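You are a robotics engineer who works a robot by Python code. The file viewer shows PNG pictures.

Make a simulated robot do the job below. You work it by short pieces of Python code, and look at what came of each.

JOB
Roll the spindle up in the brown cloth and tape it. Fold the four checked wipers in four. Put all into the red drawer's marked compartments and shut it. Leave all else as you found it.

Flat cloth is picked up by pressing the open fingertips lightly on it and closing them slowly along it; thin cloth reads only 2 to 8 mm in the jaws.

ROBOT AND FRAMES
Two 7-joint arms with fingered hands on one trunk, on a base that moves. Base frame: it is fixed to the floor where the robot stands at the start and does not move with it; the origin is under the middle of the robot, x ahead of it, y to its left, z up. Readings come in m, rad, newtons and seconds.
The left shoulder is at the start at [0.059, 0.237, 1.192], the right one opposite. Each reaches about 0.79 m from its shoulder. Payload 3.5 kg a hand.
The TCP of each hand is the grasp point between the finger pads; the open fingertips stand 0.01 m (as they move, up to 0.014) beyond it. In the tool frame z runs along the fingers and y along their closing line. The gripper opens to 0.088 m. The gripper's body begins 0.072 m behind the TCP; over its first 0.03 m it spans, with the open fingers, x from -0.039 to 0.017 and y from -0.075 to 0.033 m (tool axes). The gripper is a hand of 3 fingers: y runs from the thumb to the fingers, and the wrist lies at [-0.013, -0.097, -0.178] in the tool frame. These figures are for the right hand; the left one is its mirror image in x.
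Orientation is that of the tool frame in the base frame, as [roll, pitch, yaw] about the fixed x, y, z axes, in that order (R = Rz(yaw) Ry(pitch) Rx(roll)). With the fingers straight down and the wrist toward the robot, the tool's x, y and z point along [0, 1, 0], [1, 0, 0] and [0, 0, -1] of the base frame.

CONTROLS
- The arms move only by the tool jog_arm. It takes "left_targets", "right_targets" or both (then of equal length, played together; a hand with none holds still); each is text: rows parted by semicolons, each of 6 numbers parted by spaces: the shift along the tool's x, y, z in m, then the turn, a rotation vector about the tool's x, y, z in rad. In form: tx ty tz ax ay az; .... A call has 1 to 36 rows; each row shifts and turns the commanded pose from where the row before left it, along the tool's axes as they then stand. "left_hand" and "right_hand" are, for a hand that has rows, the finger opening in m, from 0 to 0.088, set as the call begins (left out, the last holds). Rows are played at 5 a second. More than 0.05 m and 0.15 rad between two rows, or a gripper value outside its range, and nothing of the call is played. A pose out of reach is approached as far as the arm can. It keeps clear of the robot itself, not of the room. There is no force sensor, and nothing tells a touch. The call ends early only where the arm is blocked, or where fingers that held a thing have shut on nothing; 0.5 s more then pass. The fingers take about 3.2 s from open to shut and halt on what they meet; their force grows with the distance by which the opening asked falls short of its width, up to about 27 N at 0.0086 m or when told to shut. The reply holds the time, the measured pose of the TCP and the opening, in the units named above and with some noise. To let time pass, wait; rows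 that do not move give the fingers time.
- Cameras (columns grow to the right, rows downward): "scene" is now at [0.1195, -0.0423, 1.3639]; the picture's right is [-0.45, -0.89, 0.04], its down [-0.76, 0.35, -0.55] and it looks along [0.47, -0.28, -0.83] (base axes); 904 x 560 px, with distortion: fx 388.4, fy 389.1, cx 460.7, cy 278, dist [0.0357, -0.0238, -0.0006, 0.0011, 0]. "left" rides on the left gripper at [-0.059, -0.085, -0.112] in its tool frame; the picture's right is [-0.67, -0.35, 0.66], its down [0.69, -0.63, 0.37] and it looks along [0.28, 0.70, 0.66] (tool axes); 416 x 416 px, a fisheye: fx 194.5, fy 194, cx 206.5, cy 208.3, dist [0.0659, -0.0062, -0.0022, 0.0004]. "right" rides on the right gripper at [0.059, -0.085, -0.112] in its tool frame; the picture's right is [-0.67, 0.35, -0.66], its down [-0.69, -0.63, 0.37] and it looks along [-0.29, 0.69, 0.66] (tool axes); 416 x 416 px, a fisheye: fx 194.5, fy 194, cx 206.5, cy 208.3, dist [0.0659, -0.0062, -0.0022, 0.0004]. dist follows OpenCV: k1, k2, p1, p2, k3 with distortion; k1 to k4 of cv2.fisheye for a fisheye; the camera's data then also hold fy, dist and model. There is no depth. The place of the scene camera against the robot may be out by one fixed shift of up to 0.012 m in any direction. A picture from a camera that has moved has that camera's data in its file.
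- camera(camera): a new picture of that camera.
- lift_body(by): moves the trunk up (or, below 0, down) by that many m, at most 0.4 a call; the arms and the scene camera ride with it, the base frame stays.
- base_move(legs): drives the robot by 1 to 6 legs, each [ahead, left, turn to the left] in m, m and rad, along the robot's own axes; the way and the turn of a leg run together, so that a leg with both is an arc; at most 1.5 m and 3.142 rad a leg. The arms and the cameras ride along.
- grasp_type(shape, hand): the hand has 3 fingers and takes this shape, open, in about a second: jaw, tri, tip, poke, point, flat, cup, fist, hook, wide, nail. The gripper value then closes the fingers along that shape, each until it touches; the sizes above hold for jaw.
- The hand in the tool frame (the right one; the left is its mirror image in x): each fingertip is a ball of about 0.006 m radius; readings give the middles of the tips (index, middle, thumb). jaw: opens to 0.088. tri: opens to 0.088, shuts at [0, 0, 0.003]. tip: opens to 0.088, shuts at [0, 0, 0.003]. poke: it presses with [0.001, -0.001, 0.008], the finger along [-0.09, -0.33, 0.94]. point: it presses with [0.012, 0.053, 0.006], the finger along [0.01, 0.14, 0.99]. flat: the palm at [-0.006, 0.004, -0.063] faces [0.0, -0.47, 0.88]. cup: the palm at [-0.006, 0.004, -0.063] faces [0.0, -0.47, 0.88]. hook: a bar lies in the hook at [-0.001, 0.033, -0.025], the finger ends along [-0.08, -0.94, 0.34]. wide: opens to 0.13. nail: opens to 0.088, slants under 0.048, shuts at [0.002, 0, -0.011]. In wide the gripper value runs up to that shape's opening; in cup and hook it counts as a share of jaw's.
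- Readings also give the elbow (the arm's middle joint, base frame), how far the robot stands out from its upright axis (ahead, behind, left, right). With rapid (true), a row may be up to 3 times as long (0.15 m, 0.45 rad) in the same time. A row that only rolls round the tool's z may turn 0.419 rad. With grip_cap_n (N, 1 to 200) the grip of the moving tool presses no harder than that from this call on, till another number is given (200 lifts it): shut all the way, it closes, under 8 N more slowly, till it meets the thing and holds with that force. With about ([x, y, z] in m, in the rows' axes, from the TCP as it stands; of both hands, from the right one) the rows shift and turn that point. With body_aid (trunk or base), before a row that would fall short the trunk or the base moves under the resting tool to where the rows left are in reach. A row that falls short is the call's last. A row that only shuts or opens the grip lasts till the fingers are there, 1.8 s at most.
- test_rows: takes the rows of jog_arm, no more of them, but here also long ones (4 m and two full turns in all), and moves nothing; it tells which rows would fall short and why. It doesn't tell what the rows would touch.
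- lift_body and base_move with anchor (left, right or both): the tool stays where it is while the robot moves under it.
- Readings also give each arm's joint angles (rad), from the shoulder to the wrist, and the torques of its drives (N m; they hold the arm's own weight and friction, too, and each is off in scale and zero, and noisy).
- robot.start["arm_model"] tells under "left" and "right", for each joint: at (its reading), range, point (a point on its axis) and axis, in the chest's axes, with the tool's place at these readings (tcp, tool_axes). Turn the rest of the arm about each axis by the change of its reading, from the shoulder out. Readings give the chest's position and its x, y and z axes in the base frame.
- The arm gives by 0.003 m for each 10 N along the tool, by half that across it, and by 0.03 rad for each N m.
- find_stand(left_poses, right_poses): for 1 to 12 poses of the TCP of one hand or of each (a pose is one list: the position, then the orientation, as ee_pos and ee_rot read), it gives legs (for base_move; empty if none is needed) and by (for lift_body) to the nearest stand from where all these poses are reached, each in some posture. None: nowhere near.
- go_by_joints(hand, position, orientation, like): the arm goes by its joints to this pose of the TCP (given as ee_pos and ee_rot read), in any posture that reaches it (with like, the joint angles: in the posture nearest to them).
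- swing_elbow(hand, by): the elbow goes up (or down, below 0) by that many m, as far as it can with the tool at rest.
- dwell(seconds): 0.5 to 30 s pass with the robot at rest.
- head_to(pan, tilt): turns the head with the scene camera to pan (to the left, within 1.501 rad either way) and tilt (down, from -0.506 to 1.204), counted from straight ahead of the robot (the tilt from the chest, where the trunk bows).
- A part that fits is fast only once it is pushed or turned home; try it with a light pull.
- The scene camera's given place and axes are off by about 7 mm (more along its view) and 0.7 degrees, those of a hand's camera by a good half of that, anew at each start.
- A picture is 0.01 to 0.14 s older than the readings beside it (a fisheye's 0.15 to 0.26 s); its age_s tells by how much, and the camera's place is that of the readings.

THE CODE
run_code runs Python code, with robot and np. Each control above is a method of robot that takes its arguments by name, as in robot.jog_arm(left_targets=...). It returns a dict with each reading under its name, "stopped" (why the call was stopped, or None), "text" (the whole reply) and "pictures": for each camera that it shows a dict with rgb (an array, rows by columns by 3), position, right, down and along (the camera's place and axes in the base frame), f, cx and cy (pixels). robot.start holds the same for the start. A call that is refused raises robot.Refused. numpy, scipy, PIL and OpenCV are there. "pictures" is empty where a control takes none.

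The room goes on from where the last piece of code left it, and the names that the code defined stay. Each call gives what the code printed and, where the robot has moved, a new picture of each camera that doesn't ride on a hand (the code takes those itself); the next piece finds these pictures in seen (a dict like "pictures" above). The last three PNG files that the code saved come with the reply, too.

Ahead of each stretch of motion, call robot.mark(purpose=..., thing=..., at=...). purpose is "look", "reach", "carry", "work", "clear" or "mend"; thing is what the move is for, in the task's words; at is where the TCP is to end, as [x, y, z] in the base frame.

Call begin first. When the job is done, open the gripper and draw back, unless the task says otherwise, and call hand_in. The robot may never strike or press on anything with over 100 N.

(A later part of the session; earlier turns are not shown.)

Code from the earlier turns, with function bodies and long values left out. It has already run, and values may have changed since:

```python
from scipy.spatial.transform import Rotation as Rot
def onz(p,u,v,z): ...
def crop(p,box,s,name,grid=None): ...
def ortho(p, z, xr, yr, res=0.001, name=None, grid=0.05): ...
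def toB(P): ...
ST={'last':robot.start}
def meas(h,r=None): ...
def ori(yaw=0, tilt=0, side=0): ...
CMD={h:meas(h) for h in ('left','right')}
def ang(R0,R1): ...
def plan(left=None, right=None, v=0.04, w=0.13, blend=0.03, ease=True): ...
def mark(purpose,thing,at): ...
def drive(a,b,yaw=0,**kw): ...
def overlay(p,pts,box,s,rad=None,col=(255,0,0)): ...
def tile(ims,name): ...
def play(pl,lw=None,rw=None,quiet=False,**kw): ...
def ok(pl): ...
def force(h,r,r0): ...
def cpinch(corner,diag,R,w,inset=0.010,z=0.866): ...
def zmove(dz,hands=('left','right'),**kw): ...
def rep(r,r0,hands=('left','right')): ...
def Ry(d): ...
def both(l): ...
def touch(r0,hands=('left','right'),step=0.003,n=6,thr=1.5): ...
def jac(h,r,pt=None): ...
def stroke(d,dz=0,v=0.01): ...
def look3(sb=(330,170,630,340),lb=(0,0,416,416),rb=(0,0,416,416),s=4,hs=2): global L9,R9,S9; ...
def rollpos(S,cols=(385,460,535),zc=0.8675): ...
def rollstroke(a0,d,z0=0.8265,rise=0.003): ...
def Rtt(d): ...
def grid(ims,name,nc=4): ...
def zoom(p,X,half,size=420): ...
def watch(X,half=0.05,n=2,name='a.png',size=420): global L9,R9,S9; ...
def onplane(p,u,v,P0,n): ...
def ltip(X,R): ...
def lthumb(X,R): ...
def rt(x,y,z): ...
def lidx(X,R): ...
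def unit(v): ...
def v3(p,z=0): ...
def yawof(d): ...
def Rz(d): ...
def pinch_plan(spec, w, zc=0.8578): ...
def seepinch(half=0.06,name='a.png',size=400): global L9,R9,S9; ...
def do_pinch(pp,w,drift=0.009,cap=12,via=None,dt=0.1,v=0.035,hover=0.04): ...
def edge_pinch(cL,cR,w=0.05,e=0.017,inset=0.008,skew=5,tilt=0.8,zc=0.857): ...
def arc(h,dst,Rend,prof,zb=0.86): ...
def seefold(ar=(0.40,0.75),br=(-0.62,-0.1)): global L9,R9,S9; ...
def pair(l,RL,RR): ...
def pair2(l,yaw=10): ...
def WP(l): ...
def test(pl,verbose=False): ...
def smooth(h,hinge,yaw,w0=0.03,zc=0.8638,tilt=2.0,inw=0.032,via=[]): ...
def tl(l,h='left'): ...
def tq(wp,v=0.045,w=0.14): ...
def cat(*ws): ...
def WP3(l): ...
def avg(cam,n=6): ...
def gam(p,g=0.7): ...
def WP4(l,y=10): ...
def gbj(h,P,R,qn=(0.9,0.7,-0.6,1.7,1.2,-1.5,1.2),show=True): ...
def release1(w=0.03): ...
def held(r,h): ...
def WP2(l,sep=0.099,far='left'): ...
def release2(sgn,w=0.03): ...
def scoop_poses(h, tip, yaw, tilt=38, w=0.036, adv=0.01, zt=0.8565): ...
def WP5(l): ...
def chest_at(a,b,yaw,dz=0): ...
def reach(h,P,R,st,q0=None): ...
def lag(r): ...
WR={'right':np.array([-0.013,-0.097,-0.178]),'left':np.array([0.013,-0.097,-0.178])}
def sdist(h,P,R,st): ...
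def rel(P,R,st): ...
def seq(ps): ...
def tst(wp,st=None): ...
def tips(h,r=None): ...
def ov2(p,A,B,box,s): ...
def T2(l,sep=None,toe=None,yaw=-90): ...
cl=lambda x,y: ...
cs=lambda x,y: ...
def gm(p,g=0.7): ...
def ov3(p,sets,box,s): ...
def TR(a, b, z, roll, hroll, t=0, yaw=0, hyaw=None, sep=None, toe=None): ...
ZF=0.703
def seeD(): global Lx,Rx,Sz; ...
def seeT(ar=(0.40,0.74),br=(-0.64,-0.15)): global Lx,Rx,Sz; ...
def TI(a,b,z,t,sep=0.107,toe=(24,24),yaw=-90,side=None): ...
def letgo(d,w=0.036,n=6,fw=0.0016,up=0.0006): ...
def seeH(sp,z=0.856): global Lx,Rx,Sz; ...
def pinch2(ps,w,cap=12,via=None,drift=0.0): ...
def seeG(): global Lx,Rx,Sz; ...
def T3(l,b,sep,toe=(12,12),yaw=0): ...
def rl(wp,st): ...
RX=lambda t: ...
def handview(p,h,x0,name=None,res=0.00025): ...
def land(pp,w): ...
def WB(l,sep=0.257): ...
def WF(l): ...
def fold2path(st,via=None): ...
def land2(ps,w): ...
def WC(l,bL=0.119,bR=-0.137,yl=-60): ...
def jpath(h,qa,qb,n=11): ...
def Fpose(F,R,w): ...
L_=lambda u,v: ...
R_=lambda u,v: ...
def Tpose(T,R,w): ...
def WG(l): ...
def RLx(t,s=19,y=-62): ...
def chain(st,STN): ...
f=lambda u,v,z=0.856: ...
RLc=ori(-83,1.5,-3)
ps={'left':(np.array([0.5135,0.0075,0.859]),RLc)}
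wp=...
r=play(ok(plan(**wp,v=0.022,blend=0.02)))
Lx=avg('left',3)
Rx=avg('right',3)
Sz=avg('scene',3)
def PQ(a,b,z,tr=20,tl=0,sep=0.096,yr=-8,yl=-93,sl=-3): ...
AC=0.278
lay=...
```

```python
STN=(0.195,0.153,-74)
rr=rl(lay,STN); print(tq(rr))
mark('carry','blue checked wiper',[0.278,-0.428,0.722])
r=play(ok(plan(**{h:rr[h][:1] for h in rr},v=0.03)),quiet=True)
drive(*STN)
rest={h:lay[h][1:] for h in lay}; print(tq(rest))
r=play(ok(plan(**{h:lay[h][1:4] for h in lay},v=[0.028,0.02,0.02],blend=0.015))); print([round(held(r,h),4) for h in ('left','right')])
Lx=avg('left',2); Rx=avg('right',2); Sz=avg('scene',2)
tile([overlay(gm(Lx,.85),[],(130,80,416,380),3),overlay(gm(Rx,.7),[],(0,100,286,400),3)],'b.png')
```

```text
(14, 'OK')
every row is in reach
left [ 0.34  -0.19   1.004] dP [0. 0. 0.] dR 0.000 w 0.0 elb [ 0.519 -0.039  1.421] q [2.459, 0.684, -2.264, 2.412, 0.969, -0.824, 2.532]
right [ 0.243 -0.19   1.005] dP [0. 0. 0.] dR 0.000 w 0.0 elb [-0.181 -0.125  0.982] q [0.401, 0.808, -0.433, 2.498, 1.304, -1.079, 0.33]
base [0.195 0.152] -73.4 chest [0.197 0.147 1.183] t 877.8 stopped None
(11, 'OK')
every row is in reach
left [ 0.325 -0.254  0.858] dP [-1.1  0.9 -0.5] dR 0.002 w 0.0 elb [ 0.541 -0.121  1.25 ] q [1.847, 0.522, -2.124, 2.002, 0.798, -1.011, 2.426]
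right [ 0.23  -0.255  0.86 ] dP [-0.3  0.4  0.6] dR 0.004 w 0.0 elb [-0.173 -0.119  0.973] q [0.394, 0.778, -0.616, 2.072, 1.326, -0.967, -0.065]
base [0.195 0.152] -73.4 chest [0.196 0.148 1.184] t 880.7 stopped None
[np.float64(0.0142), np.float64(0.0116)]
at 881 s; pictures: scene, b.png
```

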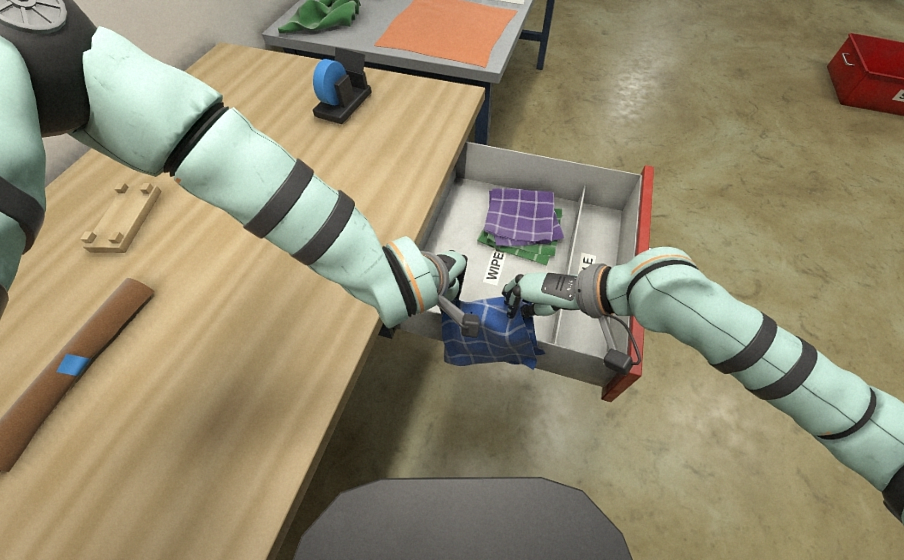

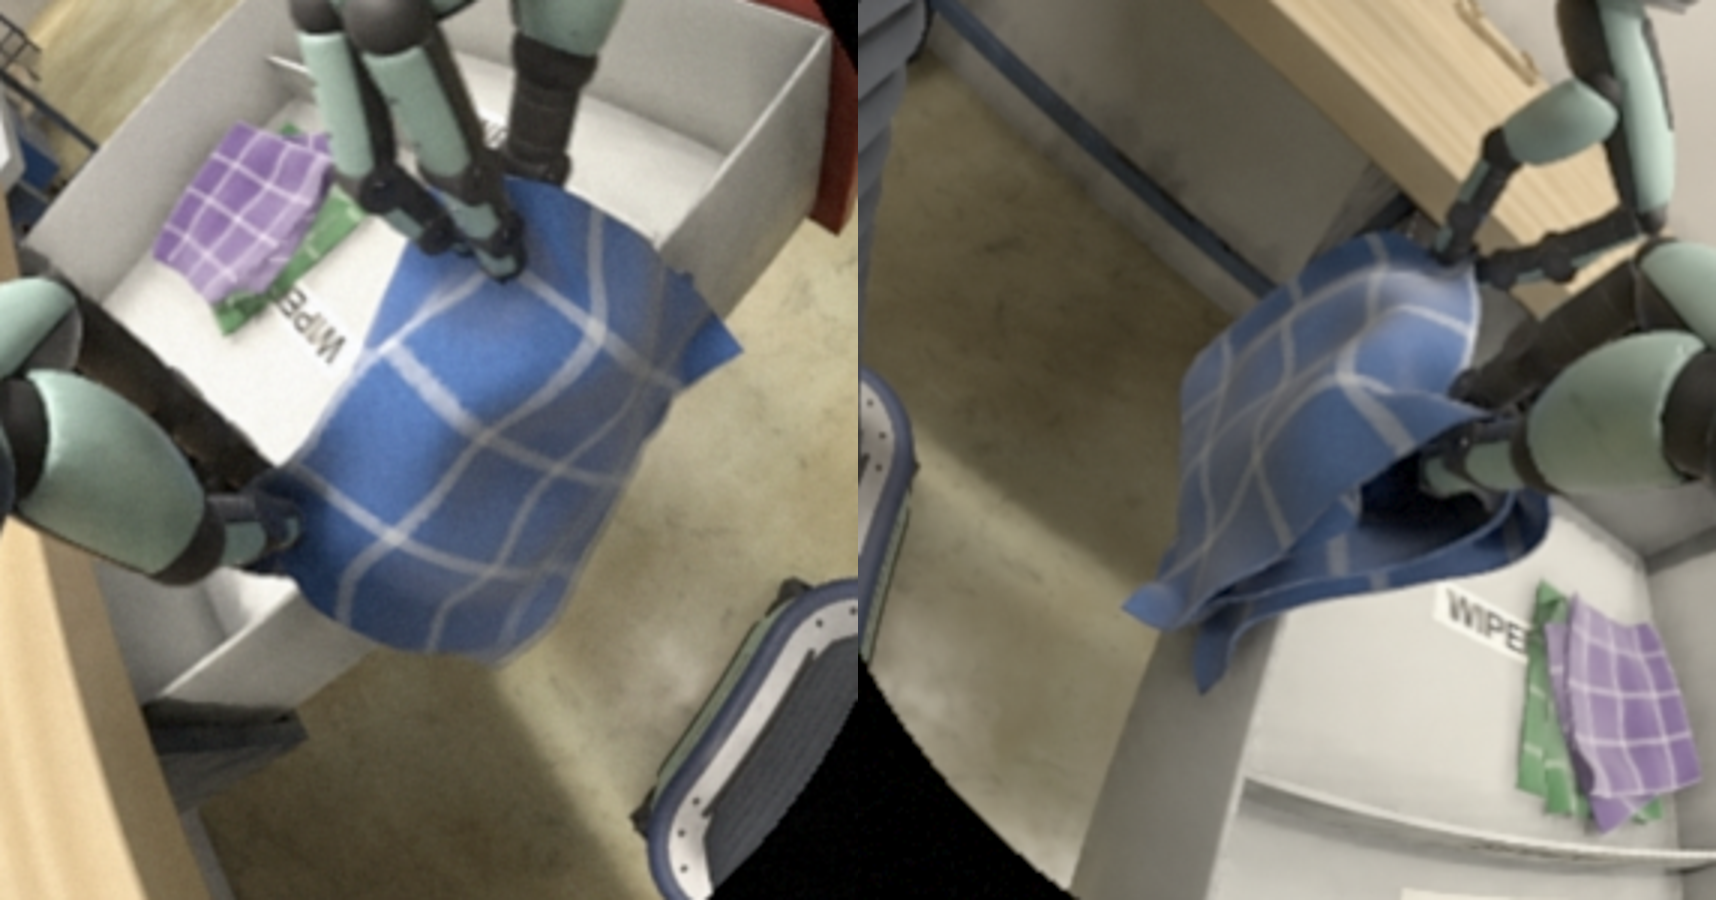

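```python
r=play(ok(plan(**{h:lay[h][4:6] for h in lay},v=0.02,blend=0.015)))
P,R=meas('right'); Wr=P+R@WR['right']; E=toB(r['right_elbow']); s=(Wr[0]-0.045)/(Wr[0]-E[0]); print('forearm over panel',(Wr+(E-Wr)*s).round(3))
Lx=avg('left',2); Rx=avg('right',2); Sz=avg('scene',2)
tile([overlay(gm(Lx,.85),[],(130,80,416,380),3),overlay(gm(Rx,.7),[],(0,100,286,400),3)],'b.png')
```

```text
every row is in reach
left [ 0.325 -0.354  0.748] dP [-0.7  0.9 -0.3] dR 0.003 w 0.0 elb [ 0.5   -0.133  1.14 ] q [1.566, 0.279, -2.161, 1.342, 0.611, -0.703, 2.264]
right [ 0.23  -0.354  0.75 ] dP [-0.3  0.6  0.7] dR 0.003 w 0.0 elb [-0.104 -0.16   0.965] q [0.593, 0.6, -0.7, 1.428, 1.513, -0.946, -0.482]
base [0.195 0.152] -73.4 chest [0.197 0.147 1.183] t 883.5 stopped None
forearm over panel [ 0.045 -0.293  0.928]
at 884 s; pictures: scene, b.png
```

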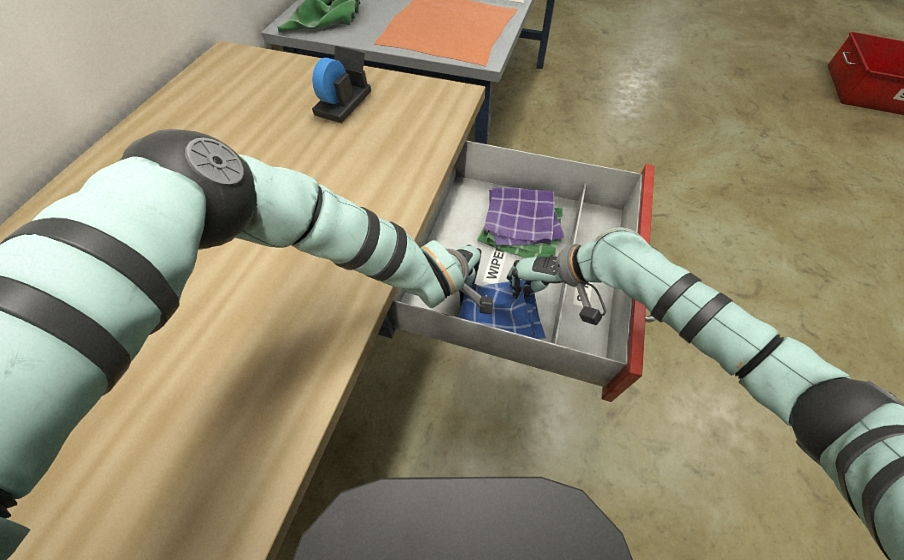

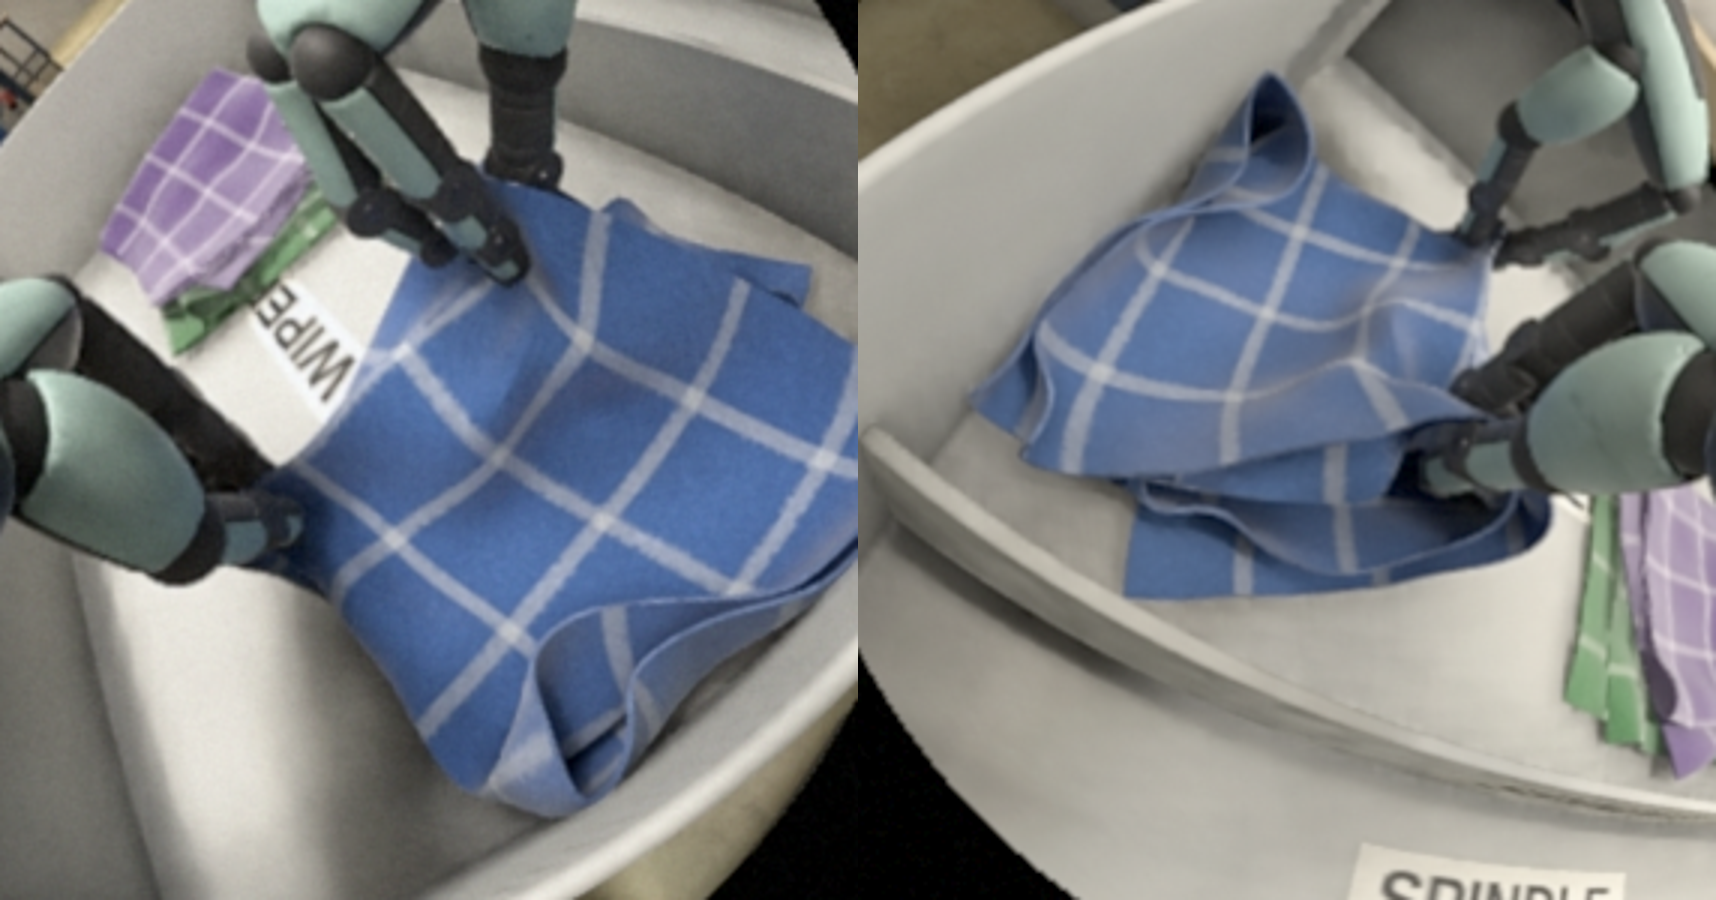

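```python
w=seq([PQ(AC,-0.385,0.741,8,5),PQ(AC,-0.408,0.733,9,6),PQ(AC,-0.416,0.724,10,6)])
r=play(ok(plan(**w,v=0.014,blend=0.01)))
Lx=avg('left',2); Rx=avg('right',2); Sz=avg('scene',2)
tile([overlay(gm(Lx,.85),[],(130,80,416,380),3),overlay(gm(Rx,.7),[],(0,100,286,400),3)],'b.png')
```

```text
every row is in reach
left [ 0.325 -0.416  0.723] dP [-0.9 -0.2 -0.6] dR 0.002 w 0.0 elb [ 0.469 -0.121  1.085] q [1.407, 0.143, -2.061, 0.878, 0.71, -0.483, 1.876]
right [ 0.23  -0.415  0.725] dP [0.1 0.6 0. ] dR 0.003 w 0.0 elb [-0.052 -0.181  0.971] q [0.719, 0.463, -0.614, 0.99, 1.745, -0.977, -0.874]
base [0.195 0.152] -73.4 chest [0.197 0.147 1.183] t 885.3 stopped None
at 885 s; pictures: scene, b.png
```

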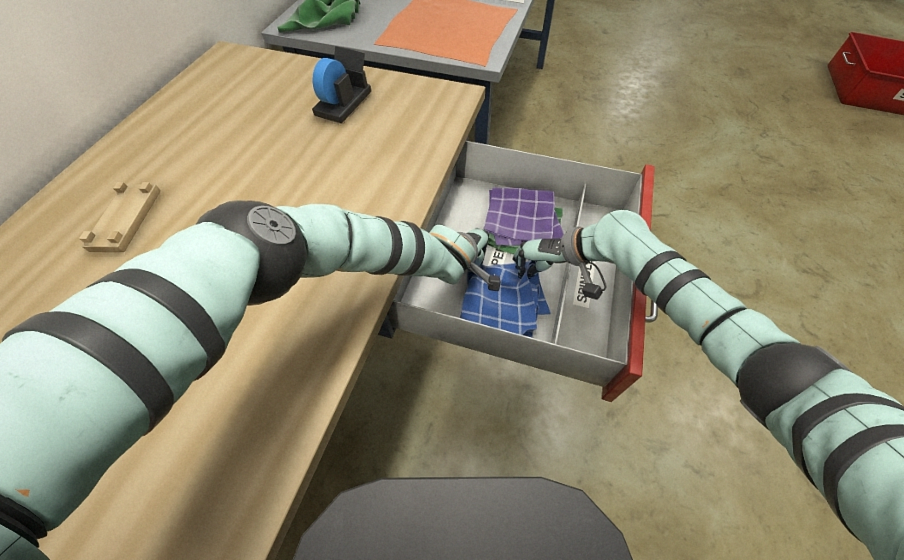

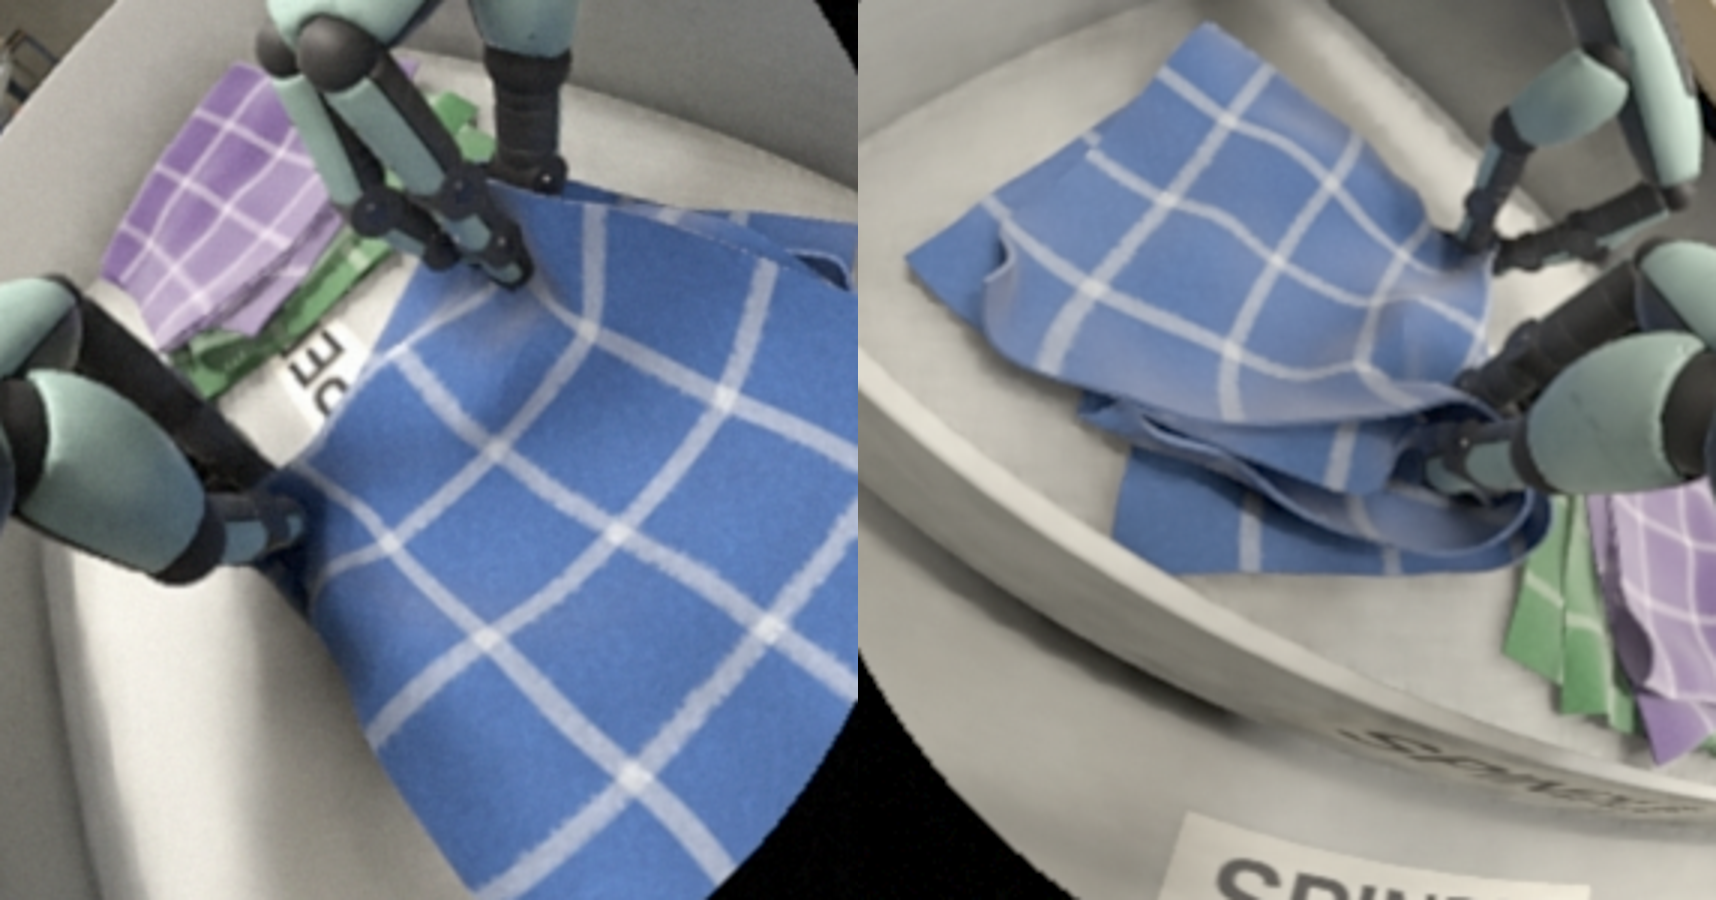

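```python
f=lambda u,v,z: onz(Rx,(u-858)/3,100+v/3,z).round(3)
print('2nd',f(906,260,0.708),'top',f(1000,255,0.722),'3rd',f(1078,412,0.708),'bottom',f(1113,530,0.705),f(1131,450,0.705),'crease corner',f(1208,22,0.712))
ortho(Sz,ZF+0.008,(0.12,0.42),(-0.52,-0.22),0.0003,'c.png',0.02)
for st in [(0.195,0.153,-73.4),(0.195,0.08,-73.4),(0.195,0.05,-73.4)]:
  for s in (25,45):
    wp=dict(right=[([0.23,-0.432,0.727],ori(-8,10,s))],left=[CMD['left']])
    print(st,s,tq(rl(cat({h:[CMD[h]] for h in wp},wp),st)),round(sdist('right',*wp['right'][0],st),3))
```

```text
2nd [ 0.19  -0.285  0.708] top [ 0.197 -0.303  0.722] 3rd [ 0.187 -0.333  0.708] bottom [ 0.172 -0.352  0.705] [ 0.189 -0.347  0.705] crease corner [ 0.328 -0.277  0.712]
(0.195, 0.153, -73.4) 25 (5, 'right hand would fall short: row 4, 5 (row 4: the arm is stretched; short by 0.004 m and 0.105 rad; the last p') 0.651
(0.195, 0.153, -73.4) 45 (7, 'right hand would fall short: row 3, 4, 5, 6, 7 (row 3: the arm is stretched; short by 0.002 m and 0.07 rad; th') 0.712
(0.195, 0.08, -73.4) 25 (6, 'OK') 0.591
(0.195, 0.08, -73.4) 45 (8, 'right hand would fall short: row 7, 8 (row 7: the arm is stretched; short by 0.004 m and 0.14 rad; the last po') 0.651
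(0.195, 0.05, -73.4) 25 (6, 'OK') 0.566
(0.195, 0.05, -73.4) 45 (9, 'right hand would fall short: row 9 (row 9: the arm is stretched; short by 0.002 m and 0.052 rad; the last pose') 0.627
at 885 s; pictures: scene, c.png
```

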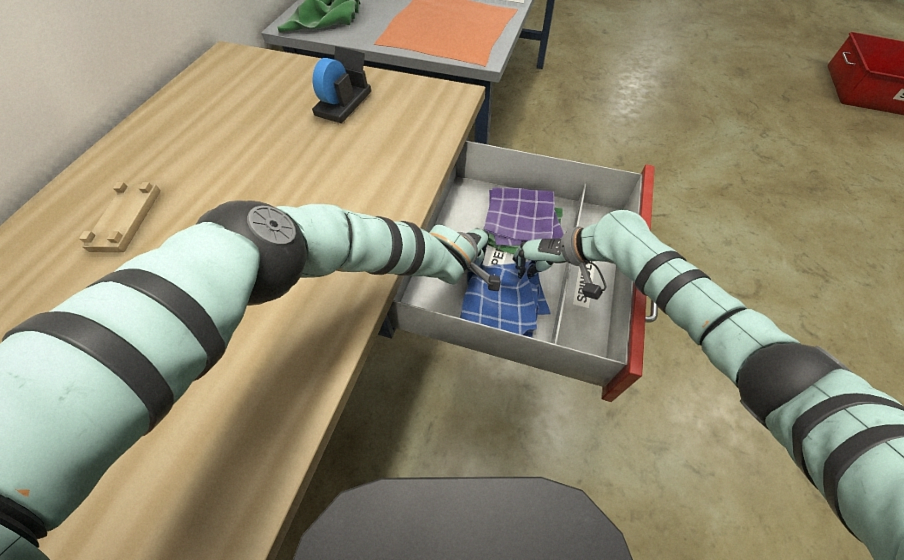

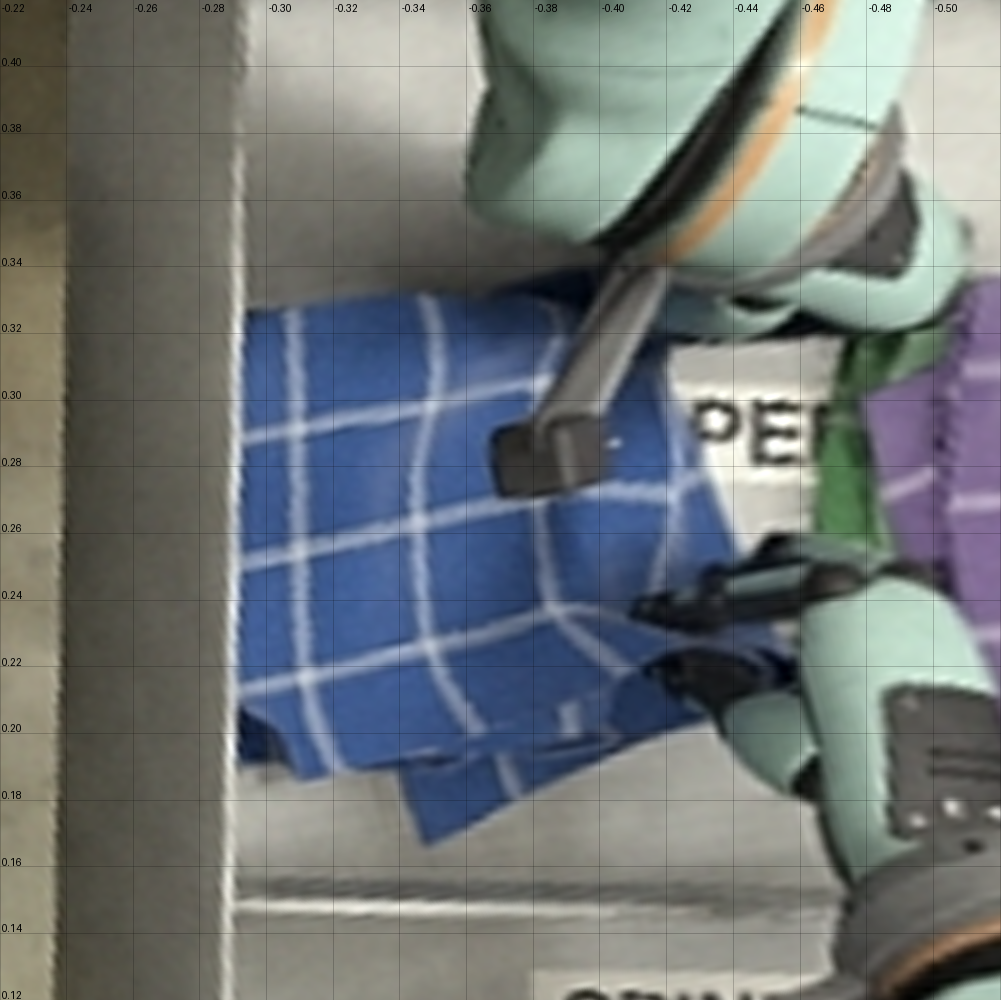

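```python
def RRoll(th,yaw=-14,t=2): return Rot.from_euler('x',th,degrees=True).as_matrix()@ori(yaw,t)
roll=dict(right=[([0.231,-0.426,0.729],RRoll(25,-11,6)),([0.232,-0.442,0.730],RRoll(52))],left=[([0.326,-0.418,0.724],CMD['left'][1]),([0.326,-0.422,0.724],CMD['left'][1])])
P,R=roll['right'][-1]; P=np.array(P)
print('wrist',(P+R@WR['right']).round(3))
for x in (-0.039,0.017):
    for y in (-0.075,0.033):
        for z in (-0.072,-0.102): print((P+R@[x,y,z]).round(3),end=' ')
print()
for st in [(0.195,0.03,-62),(0.195,0.01,-66),(0.195,0.05,-58),(0.19,0.03,-55)]:
    print(st,tq(rl(cat({h:[CMD[h]] for h in roll},roll),st)),round(sdist('right',P,R,st),3),round(sdist('left',*CMD['left'],st),3))
```

```text
wrist [ 0.129 -0.572  0.847]
[ 0.147 -0.508  0.758] [ 0.146 -0.532  0.776] [ 0.252 -0.527  0.739] [ 0.251 -0.551  0.758] [ 0.161 -0.475  0.8  ] [ 0.16  -0.498  0.819] [ 0.266 -0.494  0.782] [ 0.265 -0.517  0.801] 
(0.195, 0.03, -62) (11, 'OK') 0.585 0.497
(0.195, 0.01, -66) (11, 'OK') 0.583 0.469
(0.195, 0.05, -58) (12, 'OK') 0.588 0.526
(0.19, 0.03, -55) (12, 'OK') 0.565 0.518
at 885 s; pictures: scene
```

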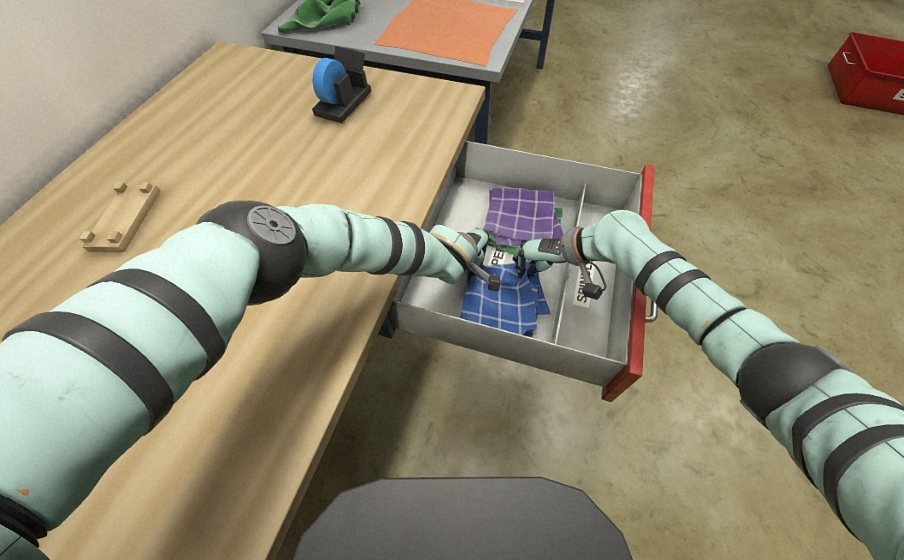

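```python
C0={h:CMD[h] for h in CMD}
mark('mend','blue checked wiper',[0.232,-0.44,0.732])
drive(0.192,0.03,-58,anchor='both')
r=ST['last']
for h in ('left','right'): print(h,((meas(h)[0]-C0[h][0])*1000).round(1),ang(meas(h)[1],C0[h][1]))
P,R=meas('right'); Wr=P+R@WR['right']; E=toB(r['right_elbow']); s=(Wr[0]-0.045)/(Wr[0]-E[0]); print('forearm over panel',(Wr+(E-Wr)*s).round(3))
```

```text
left [ 0.326 -0.416  0.725] dP [0. 0. 0.] dR 0.000 w 0.0 elb [ 0.522 -0.164  1.082] q [1.396, 0.115, -1.974, 1.271, 0.506, -0.759, 2.009]
right [ 0.231 -0.416  0.726] dP [0. 0. 0.] dR 0.000 w 0.0 elb [-0.14  -0.277  0.961] q [0.138, 0.808, -0.545, 1.796, 1.248, -0.719, -0.319]
base [0.193 0.026] -58.3 chest [0.195 0.025 1.183] t 888.5 stopped None
left [ 0.2 -0.5  0.5] 0.0036877424551355186
right [0.6 0.1 0.9] 0.005320666387159622
forearm over panel [ 0.045 -0.379  0.903]
at 889 s; pictures: scene
```

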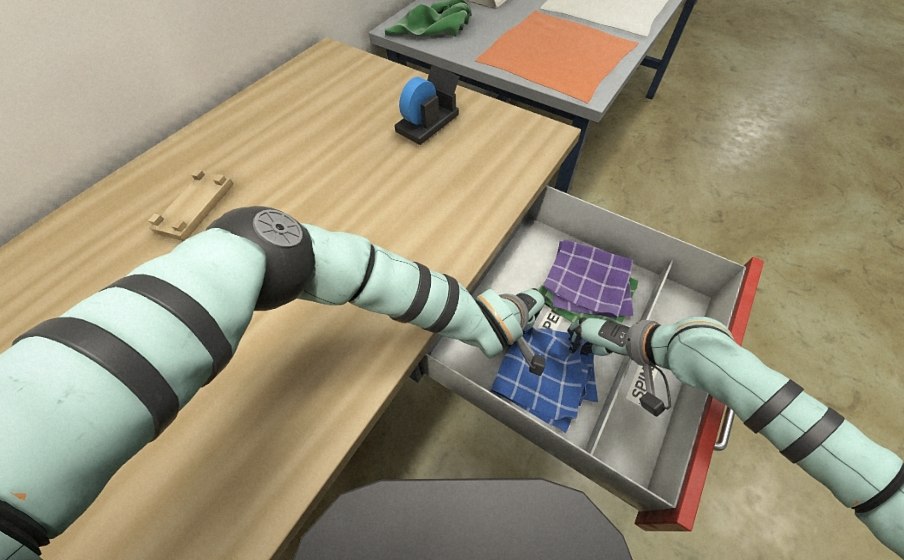

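```python
wp=dict(right=[([0.231,-0.425,0.730],RRoll(22,-11,6)),([0.232,-0.438,0.732],RRoll(42))],left=[([0.326,-0.418,0.724],CMD['left'][1]),([0.326,-0.421,0.724],CMD['left'][1])])
r0=ST['last']
r=play(ok(plan(**wp,v=0.01,w=0.09,blend=0.005)))
P,R=meas('right'); Wr=P+R@WR['right']; E=toB(r['right_elbow']); s=(Wr[0]-0.045)/(Wr[0]-E[0]); print('forearm over panel',(Wr+(E-Wr)*s).round(3))
Lx=avg('left',2); Rx=avg('right',2); Sz=avg('scene',3)
tile([overlay(gm(Lx,.85),[],(130,80,416,380),3),overlay(gm(Rx,.7),[],(0,100,286,400),3)],'b.png')
ortho(Sz,ZF+0.008,(0.12,0.42),(-0.52,-0.22),0.0003,'c.png',0.02)
```

```text
every row is in reach
left [ 0.325 -0.421  0.724] dP [-0.6  0.1  0.3] dR 0.000 w 0.0 elb [ 0.519 -0.166  1.082] q [1.4, 0.105, -1.976, 1.25, 0.515, -0.745, 1.997]
right [ 0.232 -0.438  0.732] dP [ 0.1  0.1 -0.1] dR 0.005 w 0.0 elb [-0.06  -0.357  0.984] q [0.538, 0.763, -0.682, 1.189, 2.199, -1.333, -0.18]
base [0.192 0.027] -58.3 chest [0.195 0.024 1.183] t 891.0 stopped None
forearm over panel [ 0.045 -0.462  0.92 ]
at 891 s; pictures: scene, b.png, c.png
```

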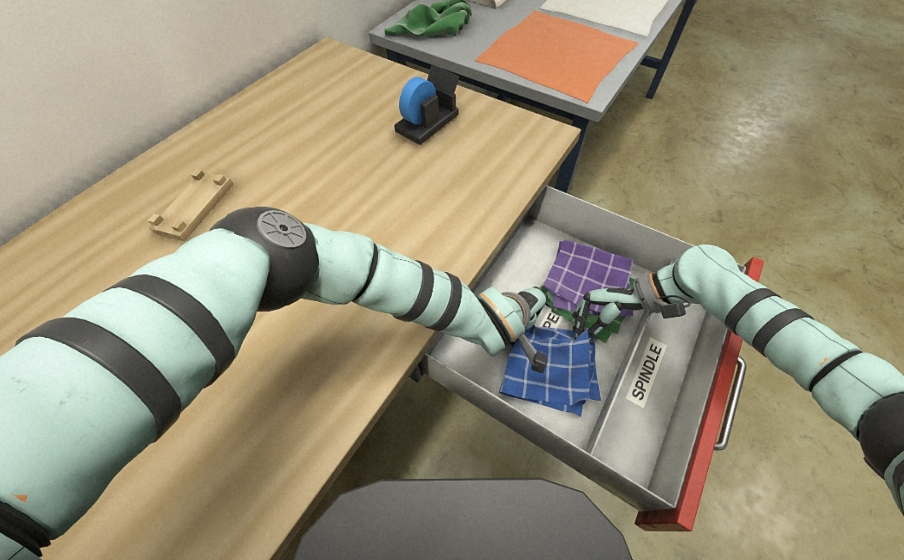

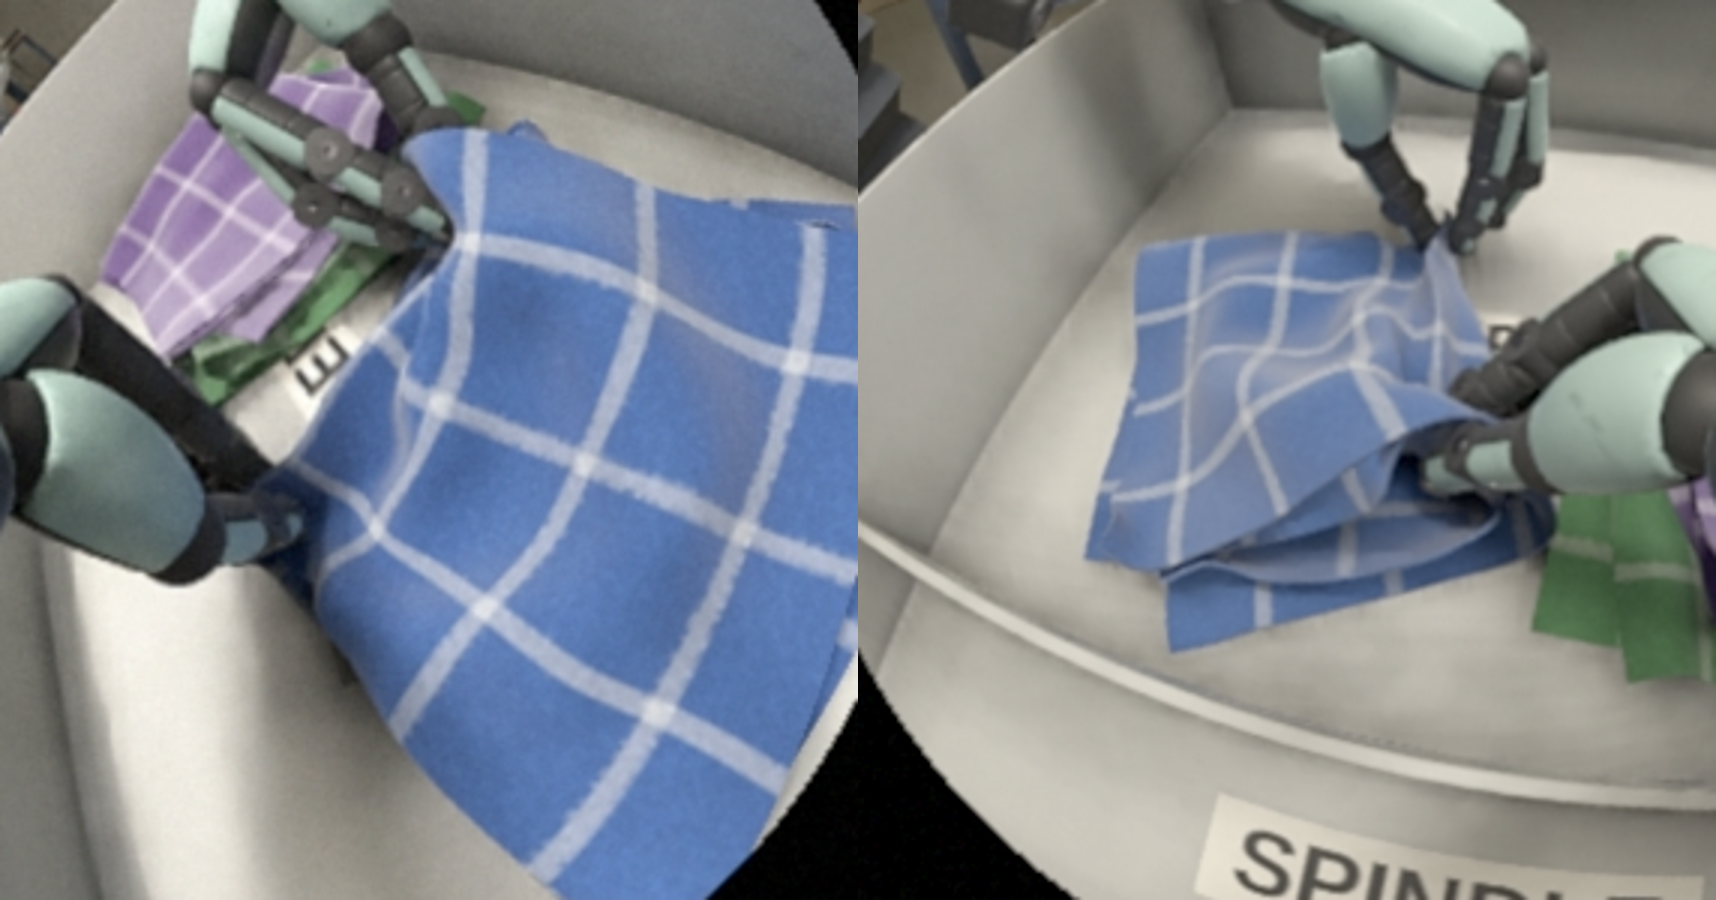

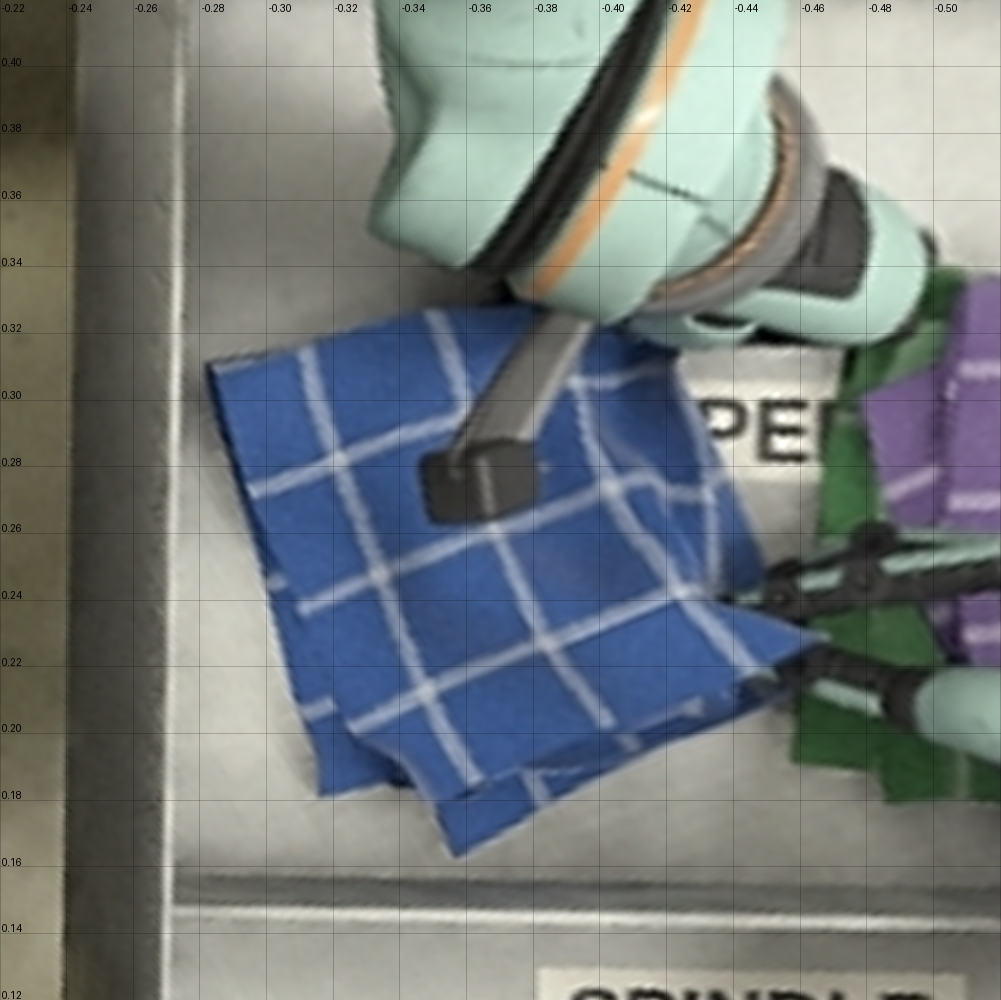

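```python
wp=dict(right=[([0.232,-0.444,0.734],RRoll(52))],left=[([0.326,-0.422,0.723],CMD['left'][1])])
r=play(ok(plan(**wp,v=0.01,w=0.09)),quiet=True)
mark('clear','blue checked wiper',[0.28,-0.42,0.88])
PL,RL=CMD['left']; PR,RR=CMD['right']
play({'left':[(PL+np.array([0,-0.0003,0.0006])*i,RL) for i in range(1,7)],'right':[(PR+np.array([-0.0004,0,0.0005])*i,RR) for i in range(1,7)]},lw=0.032,rw=0.022,quiet=True)
PL,PR=CMD['left'][0],CMD['right'][0]
wp=dict(left=[(PL+[0,0,0.03],RL),([0.33,-0.40,0.80],ori(-88,4,-3)),([0.35,-0.36,0.90],ori(-78,2,-3))],right=[(PR+[-0.005,-0.018,0.024],RRoll(48)),([0.225,-0.455,0.81],RRoll(28)),([0.225,-0.42,0.90],ori(-22,2,10))])
r=play(ok(plan(**wp,v=[0.012,0.025,0.035],blend=0.015)))
seeD()
```

```text
every row is in reach
every row is in reach
left [ 0.35 -0.36  0.9 ] dP [-0.4 -0.3 -0.1] dR 0.004 w 0.0322 elb [ 0.578 -0.161  1.224] q [1.777, 0.422, -1.815, 1.941, 1.068, -1.286, 2.295]
right [ 0.225 -0.42   0.9  ] dP [-0.1 -0.2  0.4] dR 0.003 w 0.023 elb [-0.167 -0.358  1.081] q [0.407, 1.236, -0.534, 2.217, 1.41, -1.026, 0.614]
base [0.192 0.027] -58.3 chest [0.195 0.024 1.182] t 897.9 stopped None
at 898 s; pictures: scene, b.png, c.png
```

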